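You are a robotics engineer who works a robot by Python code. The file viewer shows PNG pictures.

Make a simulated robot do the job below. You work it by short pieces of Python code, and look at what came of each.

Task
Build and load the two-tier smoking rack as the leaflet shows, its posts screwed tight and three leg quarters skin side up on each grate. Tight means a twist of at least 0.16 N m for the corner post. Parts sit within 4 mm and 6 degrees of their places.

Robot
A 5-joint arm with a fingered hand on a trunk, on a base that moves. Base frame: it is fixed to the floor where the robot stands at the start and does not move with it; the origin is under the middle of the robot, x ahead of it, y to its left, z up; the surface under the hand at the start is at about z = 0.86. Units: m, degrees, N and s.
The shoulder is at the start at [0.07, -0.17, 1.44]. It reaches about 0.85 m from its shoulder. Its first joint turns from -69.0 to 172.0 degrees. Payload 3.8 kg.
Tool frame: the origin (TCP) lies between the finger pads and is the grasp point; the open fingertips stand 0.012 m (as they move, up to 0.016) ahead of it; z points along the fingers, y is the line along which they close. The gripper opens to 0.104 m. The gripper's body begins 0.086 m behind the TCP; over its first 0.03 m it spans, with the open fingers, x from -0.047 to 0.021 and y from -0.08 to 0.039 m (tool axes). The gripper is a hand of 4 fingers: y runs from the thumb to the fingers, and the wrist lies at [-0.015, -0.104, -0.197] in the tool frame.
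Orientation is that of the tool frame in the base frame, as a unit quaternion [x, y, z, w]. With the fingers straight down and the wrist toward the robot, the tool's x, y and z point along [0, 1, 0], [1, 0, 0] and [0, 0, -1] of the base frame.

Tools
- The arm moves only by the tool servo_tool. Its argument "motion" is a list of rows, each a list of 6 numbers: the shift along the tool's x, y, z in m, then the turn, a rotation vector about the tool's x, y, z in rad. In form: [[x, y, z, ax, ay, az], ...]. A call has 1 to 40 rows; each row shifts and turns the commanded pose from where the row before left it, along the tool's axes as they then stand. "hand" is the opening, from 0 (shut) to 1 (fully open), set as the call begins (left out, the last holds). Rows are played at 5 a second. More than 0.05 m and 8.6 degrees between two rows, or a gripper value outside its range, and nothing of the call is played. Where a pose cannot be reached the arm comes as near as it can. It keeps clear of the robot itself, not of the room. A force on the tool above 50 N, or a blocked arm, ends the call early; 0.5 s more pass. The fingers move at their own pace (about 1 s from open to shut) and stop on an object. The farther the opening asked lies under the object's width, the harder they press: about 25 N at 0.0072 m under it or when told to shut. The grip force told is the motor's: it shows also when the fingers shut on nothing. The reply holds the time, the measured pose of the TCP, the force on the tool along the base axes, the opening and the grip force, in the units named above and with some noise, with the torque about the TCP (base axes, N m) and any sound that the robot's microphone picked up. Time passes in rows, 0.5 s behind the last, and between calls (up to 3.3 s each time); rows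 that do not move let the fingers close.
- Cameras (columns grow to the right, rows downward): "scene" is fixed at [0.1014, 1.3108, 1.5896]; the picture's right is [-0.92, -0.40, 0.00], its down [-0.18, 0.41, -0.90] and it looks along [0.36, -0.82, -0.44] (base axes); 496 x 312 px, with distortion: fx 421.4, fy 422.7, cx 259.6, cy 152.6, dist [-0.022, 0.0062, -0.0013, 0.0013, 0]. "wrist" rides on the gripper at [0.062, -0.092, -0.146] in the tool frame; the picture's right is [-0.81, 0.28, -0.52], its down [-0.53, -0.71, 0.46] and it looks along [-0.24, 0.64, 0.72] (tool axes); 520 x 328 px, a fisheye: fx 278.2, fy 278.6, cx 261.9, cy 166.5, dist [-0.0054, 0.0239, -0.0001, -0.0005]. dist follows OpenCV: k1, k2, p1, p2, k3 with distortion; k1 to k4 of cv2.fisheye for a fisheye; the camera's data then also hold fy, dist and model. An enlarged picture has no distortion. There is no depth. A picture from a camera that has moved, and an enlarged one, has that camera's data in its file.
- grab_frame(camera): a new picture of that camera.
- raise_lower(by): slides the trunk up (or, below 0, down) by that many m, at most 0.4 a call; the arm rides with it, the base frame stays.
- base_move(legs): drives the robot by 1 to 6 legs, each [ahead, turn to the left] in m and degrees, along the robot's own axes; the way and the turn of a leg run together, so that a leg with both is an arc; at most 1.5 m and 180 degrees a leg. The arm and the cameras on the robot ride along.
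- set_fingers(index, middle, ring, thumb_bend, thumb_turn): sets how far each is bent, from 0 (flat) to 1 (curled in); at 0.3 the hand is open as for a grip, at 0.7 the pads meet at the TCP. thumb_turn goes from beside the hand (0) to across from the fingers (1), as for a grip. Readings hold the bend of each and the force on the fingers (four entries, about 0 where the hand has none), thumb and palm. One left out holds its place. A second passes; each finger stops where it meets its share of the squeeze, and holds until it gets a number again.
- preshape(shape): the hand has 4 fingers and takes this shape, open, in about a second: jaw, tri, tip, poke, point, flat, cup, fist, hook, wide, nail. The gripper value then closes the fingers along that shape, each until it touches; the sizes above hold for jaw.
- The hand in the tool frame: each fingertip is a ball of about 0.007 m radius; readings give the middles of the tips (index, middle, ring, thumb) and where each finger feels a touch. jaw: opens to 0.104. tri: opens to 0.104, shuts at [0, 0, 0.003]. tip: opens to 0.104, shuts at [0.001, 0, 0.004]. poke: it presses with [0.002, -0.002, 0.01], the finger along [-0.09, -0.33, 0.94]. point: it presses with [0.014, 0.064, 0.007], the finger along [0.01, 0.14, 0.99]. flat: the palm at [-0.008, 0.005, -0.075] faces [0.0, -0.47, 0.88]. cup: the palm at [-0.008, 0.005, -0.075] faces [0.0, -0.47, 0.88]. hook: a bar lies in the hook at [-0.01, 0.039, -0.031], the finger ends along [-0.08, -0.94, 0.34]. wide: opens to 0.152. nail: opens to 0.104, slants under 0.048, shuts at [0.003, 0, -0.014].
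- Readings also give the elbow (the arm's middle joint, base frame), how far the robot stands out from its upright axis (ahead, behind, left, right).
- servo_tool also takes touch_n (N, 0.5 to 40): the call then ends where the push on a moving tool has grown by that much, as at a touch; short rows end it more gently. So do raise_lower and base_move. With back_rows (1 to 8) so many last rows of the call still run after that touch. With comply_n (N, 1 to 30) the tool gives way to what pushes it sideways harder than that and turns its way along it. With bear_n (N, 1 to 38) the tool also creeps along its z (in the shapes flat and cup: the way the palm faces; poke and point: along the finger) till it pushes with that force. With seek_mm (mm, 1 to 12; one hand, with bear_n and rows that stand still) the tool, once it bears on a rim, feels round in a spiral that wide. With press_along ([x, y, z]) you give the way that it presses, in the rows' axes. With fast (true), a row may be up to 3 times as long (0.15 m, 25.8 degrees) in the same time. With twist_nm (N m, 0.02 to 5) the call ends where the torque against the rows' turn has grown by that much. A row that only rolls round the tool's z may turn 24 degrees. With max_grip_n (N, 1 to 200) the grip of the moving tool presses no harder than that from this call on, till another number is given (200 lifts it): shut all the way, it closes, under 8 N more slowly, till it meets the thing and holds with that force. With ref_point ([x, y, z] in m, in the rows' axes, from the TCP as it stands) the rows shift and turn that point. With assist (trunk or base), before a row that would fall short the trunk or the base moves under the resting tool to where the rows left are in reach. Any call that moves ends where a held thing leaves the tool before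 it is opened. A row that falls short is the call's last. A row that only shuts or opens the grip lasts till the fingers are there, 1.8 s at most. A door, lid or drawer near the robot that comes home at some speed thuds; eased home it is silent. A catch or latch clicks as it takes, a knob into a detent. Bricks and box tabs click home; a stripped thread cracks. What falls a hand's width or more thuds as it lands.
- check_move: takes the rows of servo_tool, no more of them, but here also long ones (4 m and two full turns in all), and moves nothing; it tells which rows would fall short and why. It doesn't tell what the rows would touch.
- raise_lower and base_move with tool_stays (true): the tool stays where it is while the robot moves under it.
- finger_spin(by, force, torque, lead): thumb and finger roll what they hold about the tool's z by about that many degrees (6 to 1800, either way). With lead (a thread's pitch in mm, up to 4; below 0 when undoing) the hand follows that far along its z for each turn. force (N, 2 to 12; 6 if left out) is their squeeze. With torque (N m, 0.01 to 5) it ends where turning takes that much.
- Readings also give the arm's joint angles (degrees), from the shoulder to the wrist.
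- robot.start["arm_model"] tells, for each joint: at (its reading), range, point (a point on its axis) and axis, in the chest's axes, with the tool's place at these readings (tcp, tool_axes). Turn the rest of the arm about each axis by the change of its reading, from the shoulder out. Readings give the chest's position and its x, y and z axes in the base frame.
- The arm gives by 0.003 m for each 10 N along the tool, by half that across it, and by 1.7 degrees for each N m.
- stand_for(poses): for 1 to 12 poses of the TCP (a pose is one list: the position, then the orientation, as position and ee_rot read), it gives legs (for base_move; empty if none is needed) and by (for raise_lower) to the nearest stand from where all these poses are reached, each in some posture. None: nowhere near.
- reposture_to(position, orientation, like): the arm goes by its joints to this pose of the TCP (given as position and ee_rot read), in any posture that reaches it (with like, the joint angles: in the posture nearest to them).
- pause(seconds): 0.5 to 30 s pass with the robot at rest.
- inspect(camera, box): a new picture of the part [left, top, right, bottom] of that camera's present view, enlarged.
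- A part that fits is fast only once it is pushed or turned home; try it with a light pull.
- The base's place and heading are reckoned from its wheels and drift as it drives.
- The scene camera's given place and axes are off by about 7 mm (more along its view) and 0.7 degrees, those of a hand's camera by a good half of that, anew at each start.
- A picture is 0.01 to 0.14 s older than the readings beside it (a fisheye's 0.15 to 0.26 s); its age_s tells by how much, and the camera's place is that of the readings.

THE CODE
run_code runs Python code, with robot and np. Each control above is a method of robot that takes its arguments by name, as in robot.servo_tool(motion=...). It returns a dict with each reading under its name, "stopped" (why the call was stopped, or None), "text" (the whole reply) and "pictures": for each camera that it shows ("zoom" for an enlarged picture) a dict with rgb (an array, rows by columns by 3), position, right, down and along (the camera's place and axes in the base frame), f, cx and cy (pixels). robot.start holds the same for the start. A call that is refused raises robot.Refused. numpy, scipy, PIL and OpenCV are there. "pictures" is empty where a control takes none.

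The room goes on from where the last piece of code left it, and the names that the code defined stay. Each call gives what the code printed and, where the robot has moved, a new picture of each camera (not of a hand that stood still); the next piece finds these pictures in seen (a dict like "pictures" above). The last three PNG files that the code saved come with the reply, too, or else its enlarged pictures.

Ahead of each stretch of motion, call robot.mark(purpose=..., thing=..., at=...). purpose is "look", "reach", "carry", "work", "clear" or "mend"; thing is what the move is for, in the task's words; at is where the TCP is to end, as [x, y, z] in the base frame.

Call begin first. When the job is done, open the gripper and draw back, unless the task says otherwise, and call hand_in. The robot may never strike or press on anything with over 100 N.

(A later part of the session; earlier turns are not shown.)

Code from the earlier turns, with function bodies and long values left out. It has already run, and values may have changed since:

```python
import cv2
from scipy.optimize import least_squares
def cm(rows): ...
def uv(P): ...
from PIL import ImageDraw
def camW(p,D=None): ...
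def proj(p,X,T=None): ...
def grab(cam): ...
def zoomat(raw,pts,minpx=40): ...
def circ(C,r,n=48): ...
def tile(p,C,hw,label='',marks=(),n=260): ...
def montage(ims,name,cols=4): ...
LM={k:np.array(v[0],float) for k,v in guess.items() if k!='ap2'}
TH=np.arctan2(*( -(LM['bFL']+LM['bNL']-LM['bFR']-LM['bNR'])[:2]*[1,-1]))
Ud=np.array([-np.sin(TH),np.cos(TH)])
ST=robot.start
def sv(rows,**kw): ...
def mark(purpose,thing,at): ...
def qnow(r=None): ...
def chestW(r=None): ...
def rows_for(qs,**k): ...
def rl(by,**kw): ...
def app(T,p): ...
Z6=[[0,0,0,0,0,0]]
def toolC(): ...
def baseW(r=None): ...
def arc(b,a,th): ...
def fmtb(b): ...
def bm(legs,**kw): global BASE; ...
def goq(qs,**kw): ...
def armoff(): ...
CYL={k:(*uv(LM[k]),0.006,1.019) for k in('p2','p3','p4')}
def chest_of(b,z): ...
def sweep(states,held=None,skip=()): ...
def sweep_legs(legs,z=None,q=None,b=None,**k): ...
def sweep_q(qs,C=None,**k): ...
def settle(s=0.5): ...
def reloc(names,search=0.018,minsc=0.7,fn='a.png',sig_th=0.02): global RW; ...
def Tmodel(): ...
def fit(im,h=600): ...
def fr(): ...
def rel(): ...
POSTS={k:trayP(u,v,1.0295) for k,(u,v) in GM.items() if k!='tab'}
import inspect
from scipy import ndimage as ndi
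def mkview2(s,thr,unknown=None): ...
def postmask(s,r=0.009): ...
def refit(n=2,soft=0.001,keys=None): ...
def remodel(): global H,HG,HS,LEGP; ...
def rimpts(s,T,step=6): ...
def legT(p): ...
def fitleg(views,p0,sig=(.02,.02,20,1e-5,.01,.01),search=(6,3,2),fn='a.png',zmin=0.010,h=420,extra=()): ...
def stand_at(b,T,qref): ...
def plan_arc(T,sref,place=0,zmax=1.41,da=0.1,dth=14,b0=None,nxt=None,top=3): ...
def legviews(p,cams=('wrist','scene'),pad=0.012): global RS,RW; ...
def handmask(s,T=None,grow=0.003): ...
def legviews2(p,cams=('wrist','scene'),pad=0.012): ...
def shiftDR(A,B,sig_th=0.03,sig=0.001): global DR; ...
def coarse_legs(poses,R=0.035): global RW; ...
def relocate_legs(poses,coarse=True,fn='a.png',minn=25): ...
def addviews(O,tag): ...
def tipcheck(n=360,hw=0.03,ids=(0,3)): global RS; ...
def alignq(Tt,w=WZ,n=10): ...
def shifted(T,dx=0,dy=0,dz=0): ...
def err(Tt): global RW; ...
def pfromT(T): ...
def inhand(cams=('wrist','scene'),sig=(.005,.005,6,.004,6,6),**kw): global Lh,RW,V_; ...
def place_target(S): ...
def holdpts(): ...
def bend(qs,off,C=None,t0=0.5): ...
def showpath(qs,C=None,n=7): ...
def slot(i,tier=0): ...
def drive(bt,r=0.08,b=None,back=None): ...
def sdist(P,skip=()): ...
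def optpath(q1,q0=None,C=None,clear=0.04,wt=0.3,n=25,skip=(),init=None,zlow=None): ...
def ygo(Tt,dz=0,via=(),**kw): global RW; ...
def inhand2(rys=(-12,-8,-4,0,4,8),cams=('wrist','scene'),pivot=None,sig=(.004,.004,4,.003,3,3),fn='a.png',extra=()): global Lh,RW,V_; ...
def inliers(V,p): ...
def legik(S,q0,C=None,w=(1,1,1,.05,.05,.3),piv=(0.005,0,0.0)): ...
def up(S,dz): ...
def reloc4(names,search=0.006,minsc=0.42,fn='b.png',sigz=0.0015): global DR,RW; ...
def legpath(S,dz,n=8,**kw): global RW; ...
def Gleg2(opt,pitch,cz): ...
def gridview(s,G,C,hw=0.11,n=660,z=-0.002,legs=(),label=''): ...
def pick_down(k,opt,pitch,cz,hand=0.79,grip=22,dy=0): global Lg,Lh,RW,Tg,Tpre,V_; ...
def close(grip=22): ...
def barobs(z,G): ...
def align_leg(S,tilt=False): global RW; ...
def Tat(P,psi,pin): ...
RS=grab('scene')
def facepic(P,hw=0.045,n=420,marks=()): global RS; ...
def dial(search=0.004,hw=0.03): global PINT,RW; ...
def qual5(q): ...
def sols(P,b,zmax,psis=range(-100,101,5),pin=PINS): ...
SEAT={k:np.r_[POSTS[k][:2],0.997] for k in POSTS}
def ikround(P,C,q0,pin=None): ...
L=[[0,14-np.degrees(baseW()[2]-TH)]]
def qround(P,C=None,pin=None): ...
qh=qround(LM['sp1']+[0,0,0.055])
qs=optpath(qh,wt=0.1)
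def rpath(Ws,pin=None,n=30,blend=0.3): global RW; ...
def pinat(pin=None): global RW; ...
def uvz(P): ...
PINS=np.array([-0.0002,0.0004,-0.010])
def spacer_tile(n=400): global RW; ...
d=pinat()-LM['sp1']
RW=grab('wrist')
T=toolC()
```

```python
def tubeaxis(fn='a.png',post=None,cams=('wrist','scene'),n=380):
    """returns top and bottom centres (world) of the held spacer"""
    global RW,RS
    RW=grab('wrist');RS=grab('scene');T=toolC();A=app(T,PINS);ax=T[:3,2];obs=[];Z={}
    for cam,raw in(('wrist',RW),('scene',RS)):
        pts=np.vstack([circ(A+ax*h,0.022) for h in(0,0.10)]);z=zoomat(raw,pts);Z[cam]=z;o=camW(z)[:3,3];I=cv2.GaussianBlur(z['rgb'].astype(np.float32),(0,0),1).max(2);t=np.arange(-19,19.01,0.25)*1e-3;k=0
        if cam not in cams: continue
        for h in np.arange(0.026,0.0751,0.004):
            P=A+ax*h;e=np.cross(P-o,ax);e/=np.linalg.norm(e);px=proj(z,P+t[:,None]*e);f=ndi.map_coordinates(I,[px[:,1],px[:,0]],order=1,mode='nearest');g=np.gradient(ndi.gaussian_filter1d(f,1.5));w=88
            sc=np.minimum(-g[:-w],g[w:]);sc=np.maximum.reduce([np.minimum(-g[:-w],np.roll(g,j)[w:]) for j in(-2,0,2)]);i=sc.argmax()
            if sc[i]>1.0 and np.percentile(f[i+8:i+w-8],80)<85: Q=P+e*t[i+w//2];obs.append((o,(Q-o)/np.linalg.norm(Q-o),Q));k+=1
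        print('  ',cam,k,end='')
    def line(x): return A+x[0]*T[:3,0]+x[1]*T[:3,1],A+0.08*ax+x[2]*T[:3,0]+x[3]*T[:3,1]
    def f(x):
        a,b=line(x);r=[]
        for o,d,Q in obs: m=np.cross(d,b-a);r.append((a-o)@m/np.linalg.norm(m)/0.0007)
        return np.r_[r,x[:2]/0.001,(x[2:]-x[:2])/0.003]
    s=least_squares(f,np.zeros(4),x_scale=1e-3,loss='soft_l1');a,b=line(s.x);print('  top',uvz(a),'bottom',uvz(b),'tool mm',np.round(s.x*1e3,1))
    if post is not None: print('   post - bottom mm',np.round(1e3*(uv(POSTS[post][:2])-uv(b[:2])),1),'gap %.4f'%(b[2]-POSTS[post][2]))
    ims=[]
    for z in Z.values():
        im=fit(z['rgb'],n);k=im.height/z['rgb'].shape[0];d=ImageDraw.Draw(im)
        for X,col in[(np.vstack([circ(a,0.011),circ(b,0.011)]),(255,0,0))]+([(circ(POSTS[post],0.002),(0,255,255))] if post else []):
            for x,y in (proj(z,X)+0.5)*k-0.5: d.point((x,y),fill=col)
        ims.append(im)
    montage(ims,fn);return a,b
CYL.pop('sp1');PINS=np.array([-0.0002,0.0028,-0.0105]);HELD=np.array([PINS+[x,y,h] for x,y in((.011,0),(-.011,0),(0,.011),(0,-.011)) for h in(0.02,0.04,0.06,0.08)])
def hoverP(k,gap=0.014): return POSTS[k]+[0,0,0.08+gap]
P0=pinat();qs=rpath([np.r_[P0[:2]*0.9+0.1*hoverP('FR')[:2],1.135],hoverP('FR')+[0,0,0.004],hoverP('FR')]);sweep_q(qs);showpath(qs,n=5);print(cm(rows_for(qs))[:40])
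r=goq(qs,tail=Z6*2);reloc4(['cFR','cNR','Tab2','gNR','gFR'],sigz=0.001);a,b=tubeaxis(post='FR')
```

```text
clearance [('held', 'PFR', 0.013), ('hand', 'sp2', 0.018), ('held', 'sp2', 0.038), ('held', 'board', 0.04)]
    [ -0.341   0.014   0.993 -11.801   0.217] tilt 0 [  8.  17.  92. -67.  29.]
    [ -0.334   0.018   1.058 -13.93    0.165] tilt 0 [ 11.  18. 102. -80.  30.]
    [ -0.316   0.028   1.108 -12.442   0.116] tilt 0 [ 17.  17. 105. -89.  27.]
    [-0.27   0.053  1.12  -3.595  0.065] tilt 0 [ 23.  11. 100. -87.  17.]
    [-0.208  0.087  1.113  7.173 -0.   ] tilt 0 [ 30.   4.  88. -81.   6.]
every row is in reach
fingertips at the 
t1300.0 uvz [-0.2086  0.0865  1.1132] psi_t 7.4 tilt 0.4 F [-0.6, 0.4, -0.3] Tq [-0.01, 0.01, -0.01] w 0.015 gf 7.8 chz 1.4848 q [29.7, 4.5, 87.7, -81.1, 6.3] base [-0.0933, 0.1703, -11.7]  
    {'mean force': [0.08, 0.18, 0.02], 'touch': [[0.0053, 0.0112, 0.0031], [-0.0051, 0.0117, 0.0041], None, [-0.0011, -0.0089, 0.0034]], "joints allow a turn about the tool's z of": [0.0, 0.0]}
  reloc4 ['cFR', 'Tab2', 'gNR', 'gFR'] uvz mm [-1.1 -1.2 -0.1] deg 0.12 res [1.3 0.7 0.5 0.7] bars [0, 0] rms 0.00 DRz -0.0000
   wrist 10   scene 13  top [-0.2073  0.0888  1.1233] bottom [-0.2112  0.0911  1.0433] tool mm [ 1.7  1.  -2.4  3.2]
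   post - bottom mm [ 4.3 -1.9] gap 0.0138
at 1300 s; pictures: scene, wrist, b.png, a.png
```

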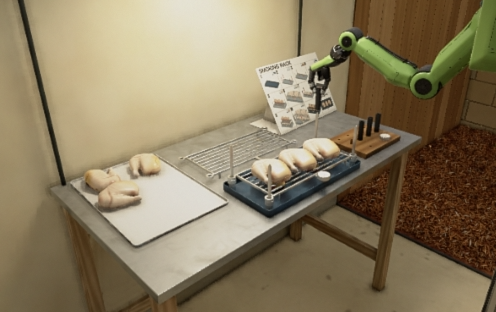

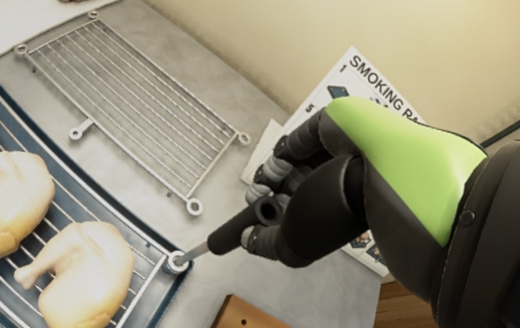

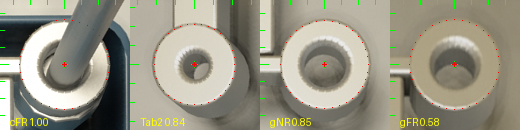

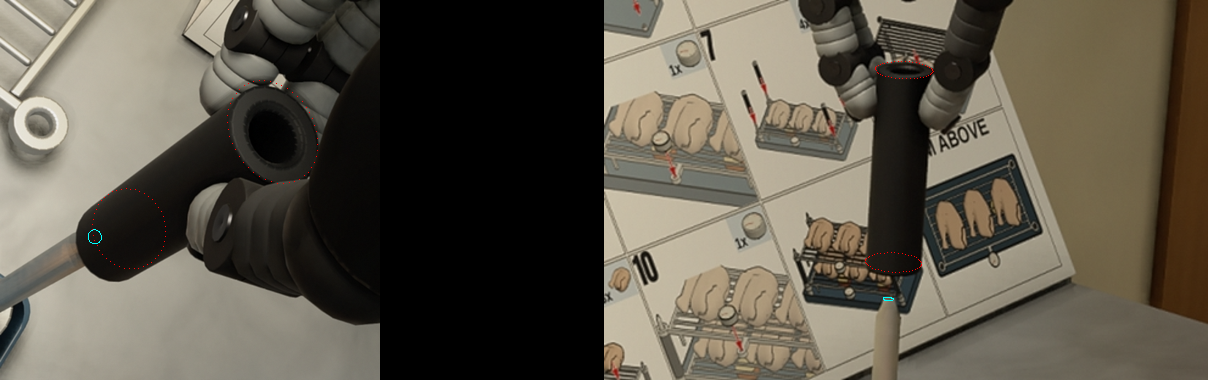

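```python
src=inspect.getsource(tubeaxis)
src=src.replace("        print('  ',cam,k,end='')\n","""        print('  ',cam,k,end='')
        if k>3:
            Qs=np.array([x[2] for x in obs[-k:]]);hs=(Qs-A)@ax;co=np.polyfit(hs,Qs,1);hh=np.arange(0.07,0.125,0.0003);X=hh[:,None]*co[0]+co[1];px=proj(z,X);f=ndi.map_coordinates(I,[px[:,1],px[:,0]],order=1,mode='nearest');g=np.gradient(ndi.gaussian_filter1d(f,1.5));i=np.nonzero(g>1.2)[0]
            if len(i): i=i[0]+g[i[0]:i[0]+8].argmax();ends.append((o,(X[i]-o)/np.linalg.norm(X[i]-o)));print(' end',end='')
""").replace("obs=[];Z={}","obs=[];Z={};ends=[]").replace("return A+x[0]*T[:3,0]+x[1]*T[:3,1],A+0.08*ax+","return A+x[4]*ax+x[0]*T[:3,0]+x[1]*T[:3,1],A+(0.08+x[4])*ax+").replace("        return np.r_[r,x[:2]/0.001,(x[2:]-x[:2])/0.003]","""        for o,d in ends:
            nn=(o-b)-((o-b)@ax)*ax;nn/=np.linalg.norm(nn);m=np.cross(d,np.cross(ax,nn));r.append((b+0.0107*nn-o)@m/np.linalg.norm(m)/0.0004)
        return np.r_[r,x[:2]/0.001,(x[2:4]-x[:2])/0.004,x[4]/0.001]""").replace("np.zeros(4)","np.zeros(5)")
TUBESRC=src;exec(src);a,b=tubeaxis(post='FR')
```

```text
wrist 9 end   scene 13 end  top [-0.2081  0.0901  1.1222] bottom [-0.2088  0.0879  1.0422] tool mm [0.6 2.2 0.3 0.2 1.1]
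   post - bottom mm [1.9 1.3] gap 0.0127
at 1300 s; pictures: a.png
```

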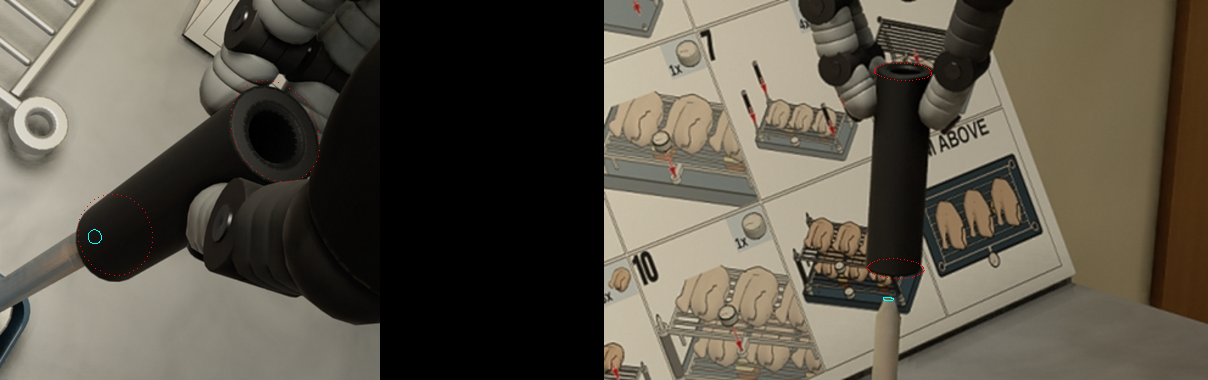

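```python
def centre_tube(a,b,k):
    d=POSTS[k]-0.5*(a+b);d[2]=0
    if np.linalg.norm(d)>0.0009: goq(rpath([pinat()+d],n=5))
def slide_down(k,b):
    zb=b[2]-pinat()[2]
    r=rl(-(b[2]-POSTS[k][2])-0.02,touch_n=4)
    if r['stopped']: rel();return False
    r=rl(0.917+0.008-(pinat()[2]+zb))
    r=rl(-0.011,touch_n=5);settle(0.5);rel();print('  bottom z %.4f'%(pinat()[2]+zb));return True
def seatpic(k,fn='a.png'):
    global RW
    RW=grab('wrist');P=np.r_[POSTS[k][:2],0.957];z=zoomat(RW,np.vstack([circ(P+[0,0,h],0.025) for h in(-.05,.07)]))
    montage([fit(z['rgb'],420),facepic(P,hw=0.075,n=420,marks=[P-[0,0,0.04],P+[0,0,0.04]])],fn)
centre_tube(a,b,'FR');slide_down('FR',b);seatpic('FR')
```

```text
t1300.5 uvz [-0.2072  0.0861  1.112 ] psi_t 7.2 tilt 0.2 F [-0.5, 0.0, 0.2] Tq [-0.03, 0.01, -0.03] w 0.0153 gf 8.1 chz 1.4848 q [29.5, 4.3, 87.8, -80.6, 6.5] base [-0.0933, 0.1703, -11.7]  
    {'touch': [[0.0059, 0.0111, 0.0033], [-0.0051, 0.01, 0.0035], None, [-0.0006, -0.009, 0.0034]], "joints allow a turn about the tool's z of": [0.0, 0.0]}
t1303.0 uvz [-0.2067  0.0855  1.0795] psi_t 7.2 tilt 0.2 F [0.1, 0.0, 0.0] Tq [-0.02, 0.01, -0.02] w 0.0148 gf 7.6 chz 1.4542 q [29.4, 4.3, 87.9, -80.5, 6.5] base [-0.0933, 0.1703, -11.7]  
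    {'touch': [[0.0048, 0.0109, 0.0026], [-0.0051, 0.0106, 0.0046], None, [-0.0008, -0.0088, 0.0026]]}
t1304.6 uvz [-0.2076  0.0852  0.9957] psi_t 7.2 tilt 0.2 F [-0.1, -0.7, -0.7] Tq [-0.01, 0.0, 0.0] w 0.0148 gf 8.3 chz 1.3682 q [29.5, 4.3, 87.9, -80.6, 6.5] base [-0.0933, 0.1703, -11.7]  
    {'touch': [[0.005, 0.0106, 0.0027], [-0.005, 0.0105, 0.0053], None, [-0.001, -0.0088, 0.0032]]}
t1305.8 uvz [-0.2082  0.085   0.9865] psi_t 7.2 tilt 0.2 F [-0.2, 0.5, 1.9] Tq [-0.02, -0.02, -0.04] w 0.0148 gf 7.4 chz 1.3576 q [29.6, 4.3, 87.9, -80.6, 6.5] base [-0.0933, 0.1703, -11.7]  
    {'touch': [[0.0055, 0.0115, 0.0033], [-0.0052, 0.0093, 0.0051], None, [-0.0007, -0.0092, 0.0037]]}
   Fu -0.1 Fv -0.2 Fz 2.4 [4.8, 6.0, 0.0, 0.0, 7.6, 0.0] [[0.0053, 0.0108, 0.0025], [-0.0051, 0.0095, 0.0049], None, [-0.0013, -0.0084, 0.0026]] [[0.0082, 0.0147, 0.0029], [-0.0009, -0.0137, 0.0026]]
  bottom z 0.9147
at 1306 s; pictures: scene, wrist, a.png
```

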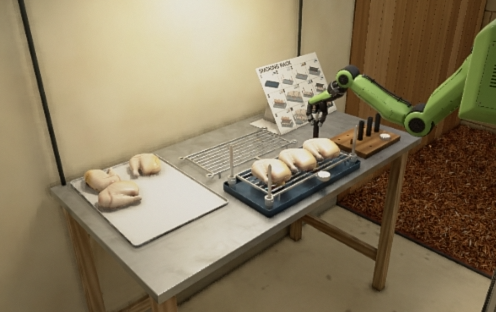

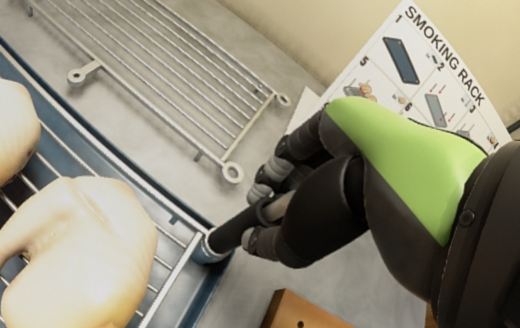

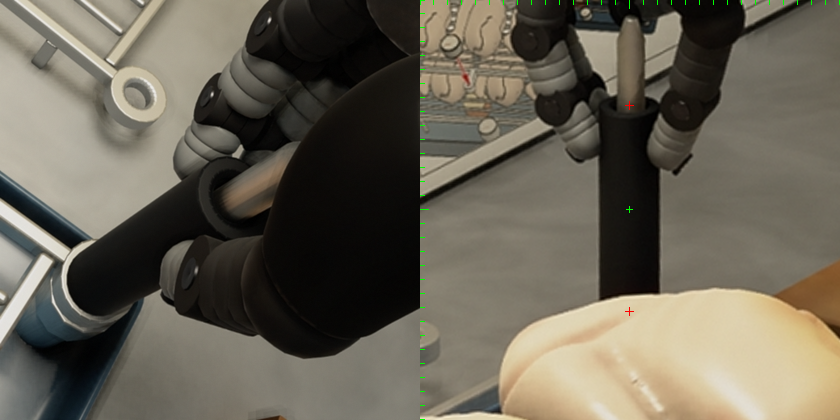

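```python
def let_go(k):
    global HELD
    mark('clear','spacer',SEAT[k]+[0,0,0.11]);sv(Z6,hand=0.42);HELD=np.zeros((0,3));rl(1.485-ST['chest position'][2]);CYL['S'+k]=(*uv(POSTS[k][:2]),0.011,0.997);LM['s'+k]=SEAT[k].copy()
PING=np.array([-0.0002,0.0022,-0.010])
def fetch(sp,marks):
    global PINS,HELD
    PINS=PING.copy();mark('reach','spacer',LM[sp]-[0,0,0.01]);P0=pinat();H_=LM[sp]+[0,0,0.05]
    qs=rpath([np.r_[0.25*P0[:2]+0.75*H_[:2],P0[2]-0.02],H_]);assert sweep_q(qs)>0.015;goq(qs,tail=Z6*2);reloc4(marks,sigz=0.001,search=0.008)
    r=goq(rpath([LM[sp]+[0,0,0.025],LM[sp]]),step=0.02,tail=Z6);d=pinat()-LM[sp];print(np.round(d*1e3,1));assert np.linalg.norm(d)<0.004
    sv(Z6*4,hand=0.0,max_grip_n=8);rel();assert min(ST['finger forces'][i] for i in(0,1,4))>1.5 and 0.009<ST['width']<0.02
    CYL.pop(sp);HELD=np.array([PINS+[x,y,h] for x,y in((.011,0),(-.011,0),(0,.011),(0,-.011)) for h in(0.02,0.04,0.06,0.08)])
def carry_to(k,marks):
    mark('carry','spacer',SEAT[k]-[0,0,0.01]);P0=pinat();qs=rpath([np.r_[P0[:2],1.14],hoverP(k)+[0,0,0.006],hoverP(k)],n=50,blend=0.06);assert sweep_q(qs,skip=('board',))>0.008
    r=goq(qs,tail=Z6*2);reloc4(marks,sigz=0.001);return tubeaxis(post=k)
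let_go('FR');fetch('sp2',['sp2','sp3','th2','cNR','sFR']);a,b=carry_to('NR',['cNR','thL','sFR','gNR','Tab2'])
```

```text
t1307.7 uvz [-0.2084  0.0857  0.9842] psi_t 7.2 tilt 0.2 F [-0.4, -1.0, 0.2] Tq [-0.01, 0.0, 0.0] w 0.0447 gf 0.0 chz 1.3576 q [29.5, 4.3, 87.7, -80.4, 6.5] base [-0.0933, 0.1703, -11.7]  
    {'mean force': [0.15, 0.09, 0.94], "joints allow a turn about the tool's z of": [0.0, 0.0]}
t1309.9 uvz [-0.2076  0.0858  1.1094] psi_t 7.2 tilt 0.2 F [-0.3, -0.1, -0.1] Tq [0.01, -0.01, -0.04] w 0.0446 gf 0.0 chz 1.4849 q [29.5, 4.3, 87.9, -80.6, 6.5] base [-0.0933, 0.1703, -11.7]  
  clearance [('hand', 'sp3', 0.029), ('hand', 'sp2', 0.029), ('hand', 'sp4', 0.06), ('hand', 'PFR', 0.065)]
t1312.3 uvz [-0.3977  0.0136  1.0048] psi_t -23.0 tilt 0.2 F [0.0, -0.2, -0.9] Tq [0.0, -0.02, 0.05] w 0.0446 gf 0.1 chz 1.4849 q [7.4, 23.3, 92.8, -70.9, 40.6] base [-0.0933, 0.1703, -11.7]  
    {'mean force': [-0.12, -0.01, -0.02], "joints allow a turn about the tool's z of": [0.0, 0.0]}
  reloc4 ['sp2', 'th2', 'sFR'] uvz mm [0.7 1.2 0.1] deg -0.09 res [0.6 0.7 0.1] bars [0, 0] rms 0.00 DRz 0.0001
t1313.8 uvz [-0.3992  0.0129  0.9517] psi_t -19.7 tilt 0.3 F [0.1, 0.7, 0.6] Tq [0.04, -0.03, -0.01] w 0.0446 gf 0.0 chz 1.4849 q [6.7, 21.6, 83.3, -59.8, 37.4] base [-0.0933, 0.1703, -11.7]  
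    {"joints allow a turn about the tool's z of": [0.0, 0.0]}
[ 0.6  0.6 -0.9]
t1316.3 uvz [-0.3993  0.0134  0.9518] psi_t -19.7 tilt 0.1 F [-0.2, 0.5, 0.3] Tq [-0.01, 0.03, 0.01] w 0.0157 gf 6.7 chz 1.4849 q [6.8, 21.6, 83.3, -59.8, 37.5] base [-0.0933, 0.1703, -11.7]  
    {'mean force': [-0.05, 0.06, 0.1], 'touch': [[0.0041, 0.0095, 0.0043], [-0.0047, 0.0091, 0.0042], None, [-0.0002, -0.01, 0.0018]], "joints allow a turn about the tool's z of": [0.0, 0.0]}
   Fu 0.0 Fv -0.1 Fz 0.1 [2.5, 2.9, 0.0, 0.1, 4.8, 0.0] [[0.0041, 0.0095, 0.0043], [-0.0047, 0.0091, 0.0042], None, [-0.0002, -0.01, 0.0018]] [[0.0087, 0.0128, 0.0042], [-0.0003, -0.0166, 0.0023]]
  clearance [('hand', 'sp3', 0.0), ('held', 'PNR', 0.014), ('held', 'table', 0.019), ('held', 'sp3', 0.039)]
Traceback (most recent call last):
  File "code328", line 15, in <module>
    let_go('FR');fetch('sp2',['sp2','sp3','th2','cNR','sFR']);a,b=carry_to('NR',['cNR','thL','sFR','gNR','Tab2'])
                                                                  ~~~~~~~~^^^^^^^^^^^^^^^^^^^^^^^^^^^^^^^^^^^^^^^
  File "code328", line 13, in carry_to
    mark('carry','spacer',SEAT[k]-[0,0,0.01]);P0=pinat();qs=rpath([np.r_[P0[:2],1.14],hoverP(k)+[0,0,0.006],hoverP(k)],n=50,blend=0.06);assert sweep_q(qs,skip=('board',))>0.008
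                                                                                                                                               ^^^^^^^^^^^^^^^^^^^^^^^^^^^^^^^^^
AssertionError
at 1316 s; pictures: scene, wrist, b.png
```

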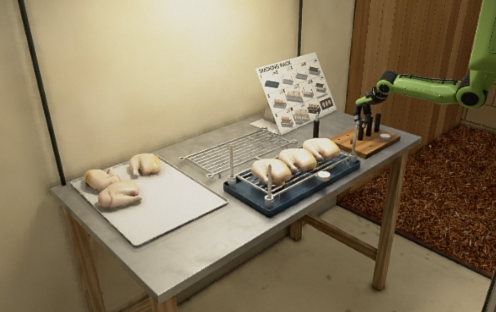

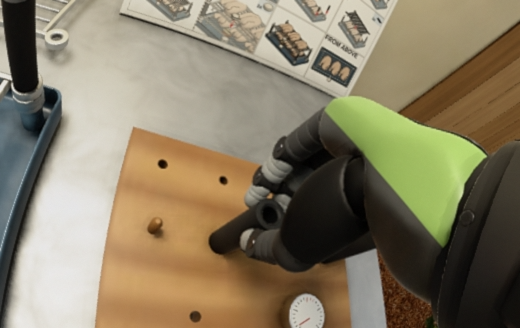

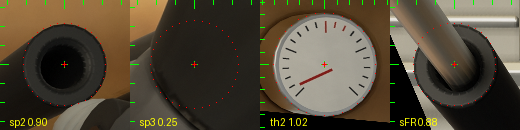

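```python
def pin_from_tips():
    global PINS
    t=np.array(ST['fingertips']);PINS=np.array([-0.0002,0.5*(t[:2,1].mean()-0.0145+t[3,1]+0.0165),app(np.linalg.inv(toolC()),np.r_[pinat()[:2],0.9632])[2]]);print('  pin',np.round(PINS*1e3,1))
def carry_to(k,marks):
    mark('carry','spacer',SEAT[k]-[0,0,0.01]);P0=pinat();qs=rpath([np.r_[P0[:2],1.14],hoverP(k)+[0,0,0.006],hoverP(k)],n=50,blend=0.06);assert sweep_q(qs[7:],skip=('board',))>0.008
    r=goq(qs,tail=Z6*2);reloc4(marks,sigz=0.001);return tubeaxis(post=k)
pin_from_tips();a,b=carry_to('NR',['cNR','thL','sFR','gNR','Tab2'])
```

```text
pin [ -0.2  -0.8 -10.9]
  clearance [('held', 'PNR', 0.012), ('hand', 'sp3', 0.035), ('held', 'sp3', 0.039), ('hand', 'sp4', 0.062)]
t1319.9 uvz [-0.2081 -0.0854  1.1117] psi_t 15.1 tilt 0.3 F [-0.5, -0.6, -0.4] Tq [-0.02, 0.0, 0.02] w 0.0153 gf 8.3 chz 1.4849 q [4.4, -0.2, 125.8, -93.1, -0.6] base [-0.0933, 0.1703, -11.7]  
    {'mean force': [-0.22, -0.06, -0.65], 'touch': [[0.0047, 0.0092, 0.0035], [-0.0048, 0.01, 0.0039], None, [0.0001, -0.0103, 0.0019]], "joints allow a turn about the tool's z of": [0.0, 0.0]}
  reloc4 ['cNR', 'thL', 'gNR', 'Tab2'] uvz mm [-0.3 -0.8 -0.2] deg 0.19 res [0.6 0.7 0.8 0.8] bars [0, 0] rms 0.00 DRz -0.0001
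   wrist 11 end   scene 13 end  top [-0.2083 -0.0855  1.1229] bottom [-0.2076 -0.0837  1.0429] tool mm [ 0.   1.3  0.6  3.  -0. ]
   post - bottom mm [-0.4 -3.1] gap 0.0134
at 1320 s; pictures: scene, wrist, b.png, a.png
```

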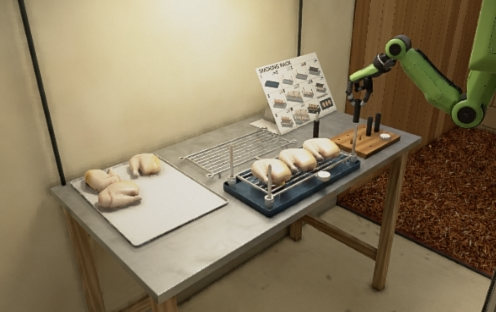

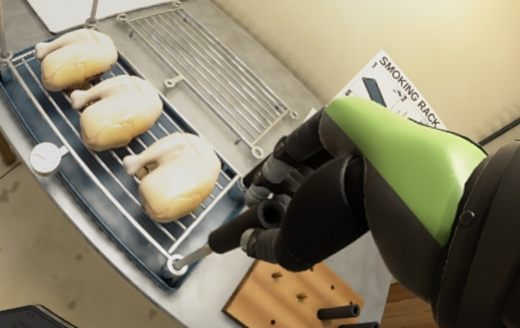

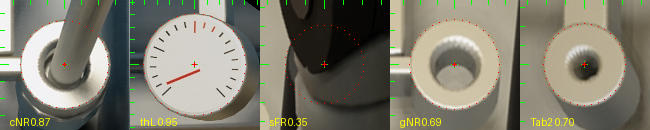

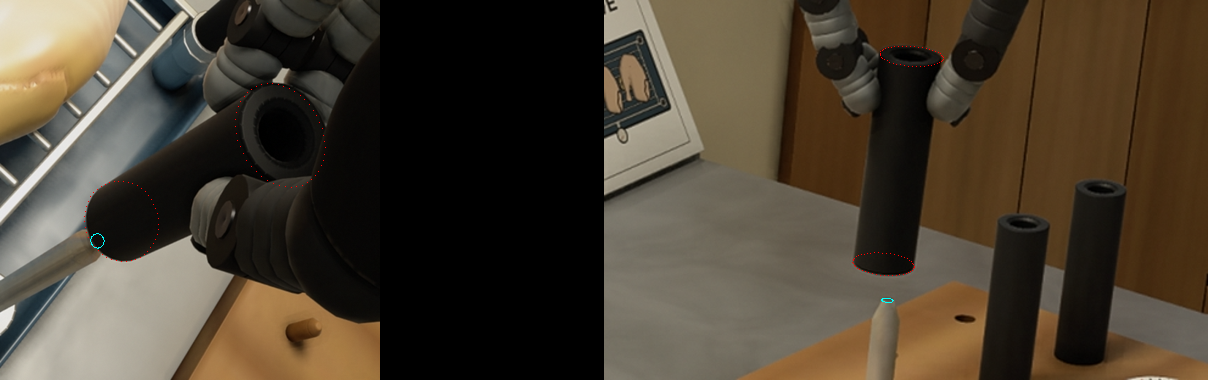

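```python
centre_tube(a,b,'NR');ok=slide_down('NR',b);seatpic('NR')
```

```text
t1320.4 uvz [-0.2079 -0.0912  1.1108] psi_t 15.0 tilt 0.2 F [1.2, 0.1, -0.2] Tq [-0.03, 0.02, -0.01] w 0.0153 gf 8.4 chz 1.4849 q [4.2, -0.3, 126.3, -93.7, -0.4] base [-0.0933, 0.1703, -11.7]  
    {'touch': [[0.0051, 0.0092, 0.0042], [-0.0052, 0.0096, 0.0043], None, [-0.0009, -0.0103, 0.0021]], "joints allow a turn about the tool's z of": [0.0, 0.0]}
t1323.0 uvz [-0.2082 -0.0892  1.0789] psi_t 15.0 tilt 0.3 F [0.3, 0.5, -1.0] Tq [0.0, 0.0, -0.01] w 0.0153 gf 8.1 chz 1.4525 q [4.1, -0.3, 126.3, -93.5, -0.4] base [-0.0933, 0.1703, -11.7]  
    {'touch': [[0.0057, 0.0087, 0.0053], [-0.0046, 0.0104, 0.0043], None, [-0.0007, -0.0102, 0.0023]]}
t1324.6 uvz [-0.2082 -0.0888  0.9919] psi_t 15.0 tilt 0.3 F [0.8, 0.0, -0.8] Tq [0.0, -0.01, -0.01] w 0.0144 gf 7.9 chz 1.364 q [4.2, -0.3, 126.2, -93.5, -0.3] base [-0.0933, 0.1703, -11.7]  
    {'touch': [[0.0048, 0.0082, 0.0038], [-0.0057, 0.0088, 0.0043], None, [-0.0005, -0.0099, 0.0029]]}
t1326.0 uvz [-0.2078 -0.0898  0.9846] psi_t 15.2 tilt 0.1 F [0.2, -0.7, 0.8] Tq [-0.03, -0.01, -0.02] w 0.0144 gf 8.3 chz 1.3549 q [4.5, -0.3, 126.6, -94.2, -0.4] base [-0.0933, 0.1703, -11.7] STOP: the force on the tool changed by as much as was asked; the commanded pose is now the measured one
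    {'touch': [[0.0057, 0.009, 0.0029], [-0.0046, 0.0083, 0.0036], None, [0.0002, -0.0097, 0.0028]]}
   Fu 0.1 Fv 0.9 Fz 1.5 [3.7, 4.9, 0.0, 0.0, 6.3, 0.1] [[0.0052, 0.0089, 0.0029], [-0.0048, 0.0091, 0.0044], None, [-0.0001, -0.0102, 0.0025]] [[0.0097, 0.0132, 0.0033], [-0.0003, -0.0166, 0.0023]]
  bottom z 0.9161
at 1327 s; pictures: scene, wrist, a.png
```

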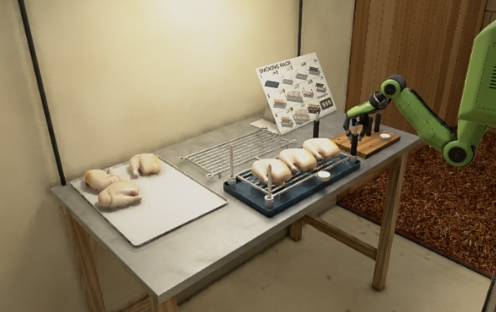

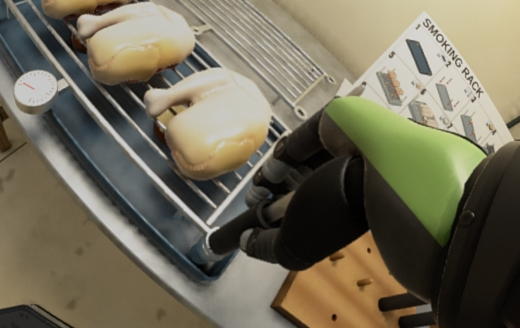

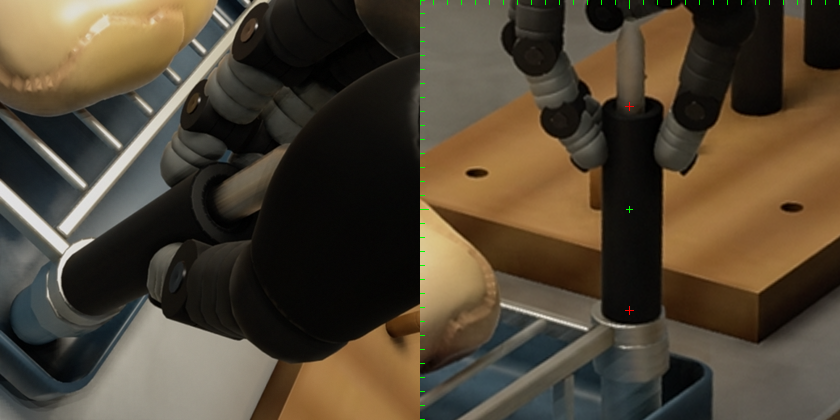

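```python
def lift_turn(k,h,marks):
    mark('carry','spacer',SEAT[k]-[0,0,0.01]);P0=pinat();qs=rpath([np.r_[P0[:2],1.02],np.r_[P0[:2]+0.03*Ud,1.145]]);print(cm(rows_for(qs))[:30]);goq(qs)
    L=[[0,h-np.degrees(baseW()[2]-TH)]];b=arc(baseW(),*L[0]);assert sweep([(chest_of(arc(baseW(),0,L[0][1]*t),ST['chest position'][2]),qnow()) for t in np.linspace(0,1,40)])>0.02
    bm(L);settle(0.5);reloc(marks,search=0.022,minsc=0.55,fn=None)
def over_post(k,marks):
    P0=pinat();qs=rpath([hoverP(k)+[0,0,0.012],hoverP(k)],n=40);assert sweep_q(qs)>0.008;print(cm(rows_for(qs))[:30])
    goq(qs,tail=Z6*2);reloc4(marks,sigz=0.001);return tubeaxis(post=k)
let_go('NR');fetch('sp3',['sp3','sp4','th2','sNR','sFR']);pin_from_tips()
lift_turn('FL',52,['cFL','gNL','gFL','Tab2','cNL']);a,b=over_post('FL',['cFL','gNL','gFL'])
```

```text
t1327.9 uvz [-0.2077 -0.0909  0.9844] psi_t 15.2 tilt 0.1 F [0.2, 0.2, 0.1] Tq [-0.01, 0.0, 0.01] w 0.0433 gf 0.1 chz 1.3549 q [4.4, -0.3, 126.5, -94.1, -0.4] base [-0.0933, 0.1703, -11.7]  
    {'mean force': [0.25, -0.02, 0.54], "joints allow a turn about the tool's z of": [0.0, 0.0]}
t1330.1 uvz [-0.208  -0.0888  1.1131] psi_t 15.2 tilt 0.2 F [-0.1, -0.9, 0.1] Tq [0.01, 0.0, -0.01] w 0.0432 gf 0.0 chz 1.4862 q [4.2, -0.3, 126.2, -93.6, -0.4] base [-0.0933, 0.1703, -11.7]  
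  clearance [('hand', 'sp4', 0.026), ('hand', 'sp3', 0.026), ('hand', 'PNR', 0.068), ('hand', 'th2', 0.092)]
t1333.1 uvz [-0.4586  0.0137  1.0039] psi_t -35.8 tilt 0.2 F [0.5, -0.6, 0.0] Tq [0.01, 0.01, 0.03] w 0.0432 gf 0.2 chz 1.4862 q [7.2, 28.9, 89.1, -72.8, 53.0] base [-0.0933, 0.1703, -11.7]  
    {'mean force': [0.01, 0.23, -0.14], "joints allow a turn about the tool's z of": [0.0, 0.0]}
  reloc4 ['sp3', 'th2'] uvz mm [ 1.  -0.3  0.2] deg 0.20 res [0.4 0.5] bars [0, 0] rms 0.00 DRz 0.0001
t1334.9 uvz [-0.4614  0.0162  0.9507] psi_t -30.2 tilt 0.1 F [0.6, 0.3, 0.4] Tq [0.02, 0.0, 0.02] w 0.0432 gf 0.0 chz 1.4862 q [7.2, 26.8, 78.4, -59.7, 47.9] base [-0.0933, 0.1703, -11.7]  
    {"joints allow a turn about the tool's z of": [0.0, 0.0]}
[ 0.1 -2.2 -3.5]
Traceback (most recent call last):
  File "code331", line 8, in <module>
    let_go('NR');fetch('sp3',['sp3','sp4','th2','sNR','sFR']);pin_from_tips()
                 ~~~~~^^^^^^^^^^^^^^^^^^^^^^^^^^^^^^^^^^^^^^^
  File "code328", line 9, in fetch
    r=goq(rpath([LM[sp]+[0,0,0.025],LM[sp]]),step=0.02,tail=Z6);d=pinat()-LM[sp];print(np.round(d*1e3,1));assert np.linalg.norm(d)<0.004
                                                                                                                 ^^^^^^^^^^^^^^^^^^^^^^^
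AssertionError
at 1335 s; pictures: scene, wrist, b.png
```

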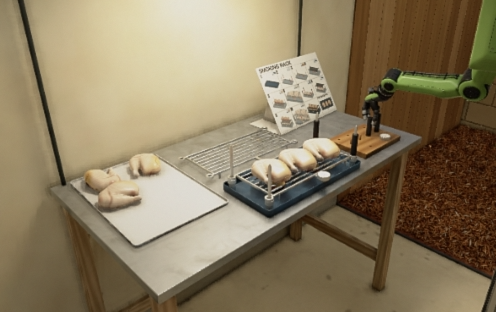

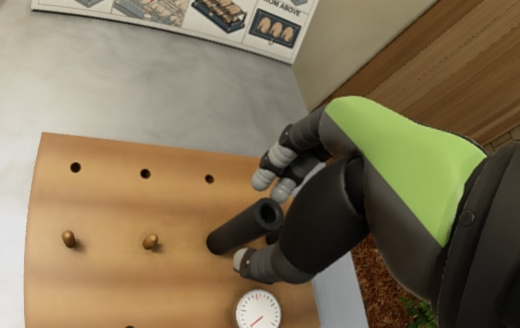

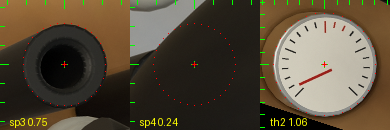

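```python
def grip_spacer(sp):
    global HELD
    sv(Z6*4,hand=0.0,max_grip_n=8);rel();assert min(ST['finger forces'][i] for i in(0,1,4))>1.5 and 0.009<ST['width']<0.02
    CYL.pop(sp);pin_from_tips();HELD=np.array([PINS+[x,y,h] for x,y in((.011,0),(-.011,0),(0,.011),(0,-.011)) for h in(0.02,0.04,0.06,0.08)])
def fetch(sp,marks):
    global PINS
    PINS=PING.copy();mark('reach','spacer',LM[sp]-[0,0,0.01]);P0=pinat();H_=LM[sp]+[0,0,0.05]
    qs=rpath([np.r_[0.25*P0[:2]+0.75*H_[:2],P0[2]-0.02],H_]);assert sweep_q(qs)>0.015;goq(qs,tail=Z6*2);reloc4(marks,sigz=0.001,search=0.008)
    r=goq(rpath([LM[sp]+[0,0,0.025],LM[sp]]),step=0.02,tail=Z6);d=pinat()-LM[sp];print(np.round(d*1e3,1));assert np.linalg.norm(d[:2])<0.004 and abs(d[2])<0.005;grip_spacer(sp)
grip_spacer('sp3');lift_turn('FL',52,['cFL','gNL','gFL','Tab2','cNL']);a,b=over_post('FL',['cFL','gNL','gFL'])
```

```text
t1337.2 uvz [-0.4612  0.0162  0.9507] psi_t -30.2 tilt 0.1 F [-0.1, -0.4, 0.0] Tq [0.0, 0.02, -0.01] w 0.0126 gf 8.0 chz 1.4862 q [7.3, 26.8, 78.4, -59.8, 47.9] base [-0.0933, 0.1703, -11.7]  
    {'mean force': [0.02, 0.02, 0.08], 'touch': [[0.0073, 0.0101, 0.0032], [-0.0058, 0.0072, 0.0045], None, [0.0, -0.0103, 0.0033]], "joints allow a turn about the tool's z of": [0.0, 0.0]}
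   Fu 0.0 Fv 0.0 Fz 0.1 [3.8, 4.2, 0.1, 0.1, 7.6, 0.1] [[0.0073, 0.0101, 0.0032], [-0.0058, 0.0072, 0.0045], None, [0.0, -0.0103, 0.0033]] [[0.0075, 0.0148, 0.0035], [-0.0001, -0.0153, 0.0029]]
  pin [ -0.2  -0.3 -13.7]
every row is in reach
fingerti
t1339.3 uvz [-0.4305  0.0179  1.1346] psi_t -41.4 tilt 0.1 F [0.0, -0.4, -0.2] Tq [0.03, 0.0, -0.01] w 0.0133 gf 7.6 chz 1.4862 q [16.2, 30.3, 105.5, -99.8, 53.5] base [-0.0933, 0.1703, -11.7]  
    {'touch': [[0.0073, 0.0095, 0.0031], [-0.0057, 0.0072, 0.0045], None, [0.002, -0.0104, 0.0029]], "joints allow a turn about the tool's z of": [0.0, 0.0]}
  clearance [('held', 'PFR', 0.037), ('held', 'SFR', 0.07), ('hand', 'PFR', 0.092), ('held', 'leg1', 0.092)]
t1341.6 uvz [-0.0263  0.0483  1.1327] psi_t -4.7 tilt 0.0 F [-0.2, -0.5, -0.5] Tq [0.0, 0.0, -0.03] w 0.0132 gf 8.3 chz 1.4851 q [16.1, 30.3, 105.6, -99.9, 53.5] base [-0.0924, 0.1665, 25.3]  
    {'touch': [[0.0073, 0.0096, 0.0039], [-0.0066, 0.0065, 0.0036], None, [0.0011, -0.0098, 0.0037]]}
uv [-0.1804 -0.5767] head_t 51.6
  using ['cFL', 'gNL', 'gFL', 'Tab2']
reloc shift mm [2.9 7.3] deg 0.29 res mm [-0.1  0.8 -0.1 -0.7 -0.4 -0.1  0.7  0.1]
  clearance [('held', 'PFL', 0.012), ('hand', 'PFL', 0.067), ('held', 'leg0', 0.072), ('held', 'leg1', 0.086)]
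every row is in reach
fingerti
t1344.6 uvz [0.2132 0.0882 1.1096] psi_t 34.5 tilt 0.2 F [0.6, 0.0, -0.8] Tq [-0.02, 0.01, 0.0] w 0.0135 gf 7.8 chz 1.487 q [45.7, 10.6, 56.4, -66.3, 12.1] base [-0.0924, 0.1665, 25.3]  
    {'mean force': [0.07, 0.13, -0.79], 'touch': [[0.0081, 0.0109, 0.0028], [-0.0053, 0.0067, 0.0046], None, [0.0006, -0.0097, 0.0031]], "joints allow a turn about the tool's z of": [0.0, 0.0]}
  reloc4 ['cFL', 'gNL', 'gFL'] uvz mm [-2.7  1.4  0.3] deg -0.18 res [0.4 1.3 1.8] bars [0, 0] rms 0.00 DRz 0.0004
   wrist 13 end   scene 13 end  top [0.2131 0.0882 1.1229] bottom [0.2137 0.0866 1.0429] tool mm [1.9 2.  3.5 1.2 0.9]
   post - bottom mm [-0.6  0.1] gap 0.0134
at 1345 s; pictures: scene, wrist, b.png, a.png
```

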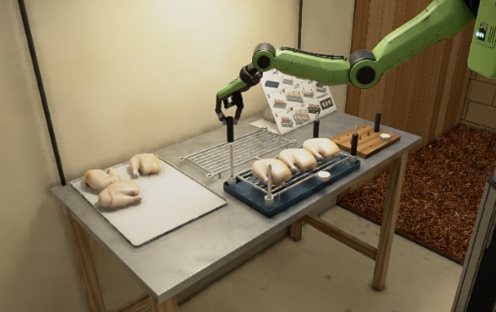

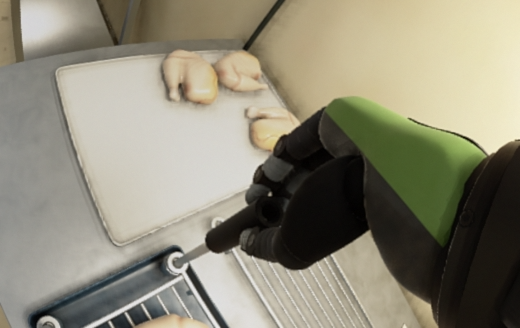

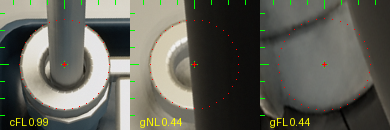

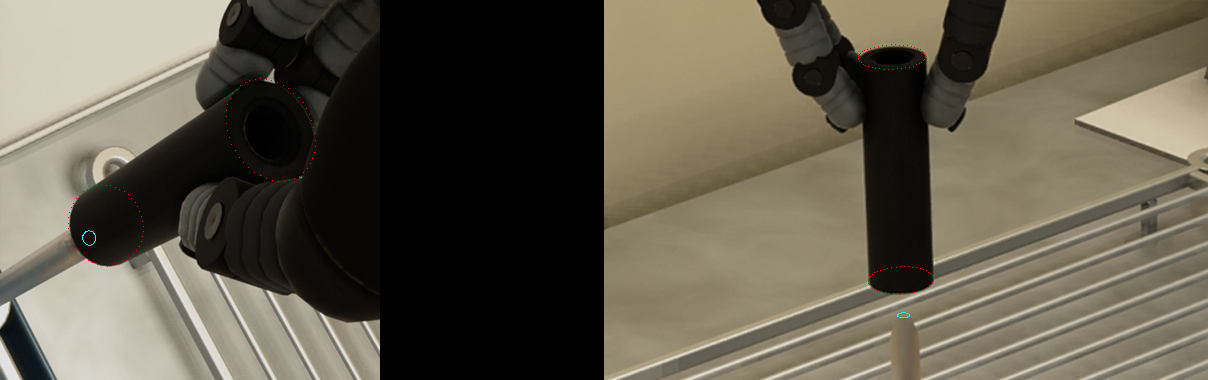

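```python
centre_tube(a,b,'FL');ok=slide_down('FL',b);seatpic('FL')
```

```text
t1347.2 uvz [0.2107 0.0874 1.0755] psi_t 34.3 tilt 0.2 F [0.0, -0.7, -0.3] Tq [-0.02, 0.03, 0.0] w 0.0126 gf 8.0 chz 1.4545 q [45.5, 10.5, 56.4, -66.1, 12.2] base [-0.0924, 0.1665, 25.3]  
    {'touch': [[0.0071, 0.0096, 0.0043], [-0.0059, 0.0071, 0.0039], None, [0.0006, -0.0096, 0.0031]]}
t1348.8 uvz [0.2103 0.0874 0.9921] psi_t 34.3 tilt 0.0 F [-0.3, 0.5, -1.2] Tq [0.0, 0.01, 0.04] w 0.0116 gf 8.2 chz 1.3664 q [45.6, 10.6, 56.9, -66.7, 12.2] base [-0.0924, 0.1665, 25.3]  
    {'touch': [[0.0082, 0.0087, 0.0039], [-0.006, 0.007, 0.0035], None, [0.0015, -0.0103, 0.0025]]}
t1349.9 uvz [0.2093 0.0879 0.9842] psi_t 34.3 tilt 0.1 F [0.6, 0.7, 2.3] Tq [0.0, -0.02, -0.02] w 0.0116 gf 8.1 chz 1.3605 q [45.7, 10.5, 56.4, -66.2, 12.2] base [-0.0924, 0.1665, 25.3]  
    {'touch': [[0.0079, 0.0083, 0.0043], [-0.0066, 0.0073, 0.0039], None, [0.0009, -0.0099, 0.004]]}
   Fu -0.5 Fv -0.9 Fz 3.5 [3.7, 4.2, 0.1, 0.0, 8.4, 0.1] [[0.0079, 0.0085, 0.004], [-0.0058, 0.0059, 0.0033], None, [0.0015, -0.0097, 0.0028]] [[0.0091, 0.0141, 0.0044], [0.0002, -0.016, 0.0032]]
  bottom z 0.9179
at 1350 s; pictures: scene, wrist, a.png
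```

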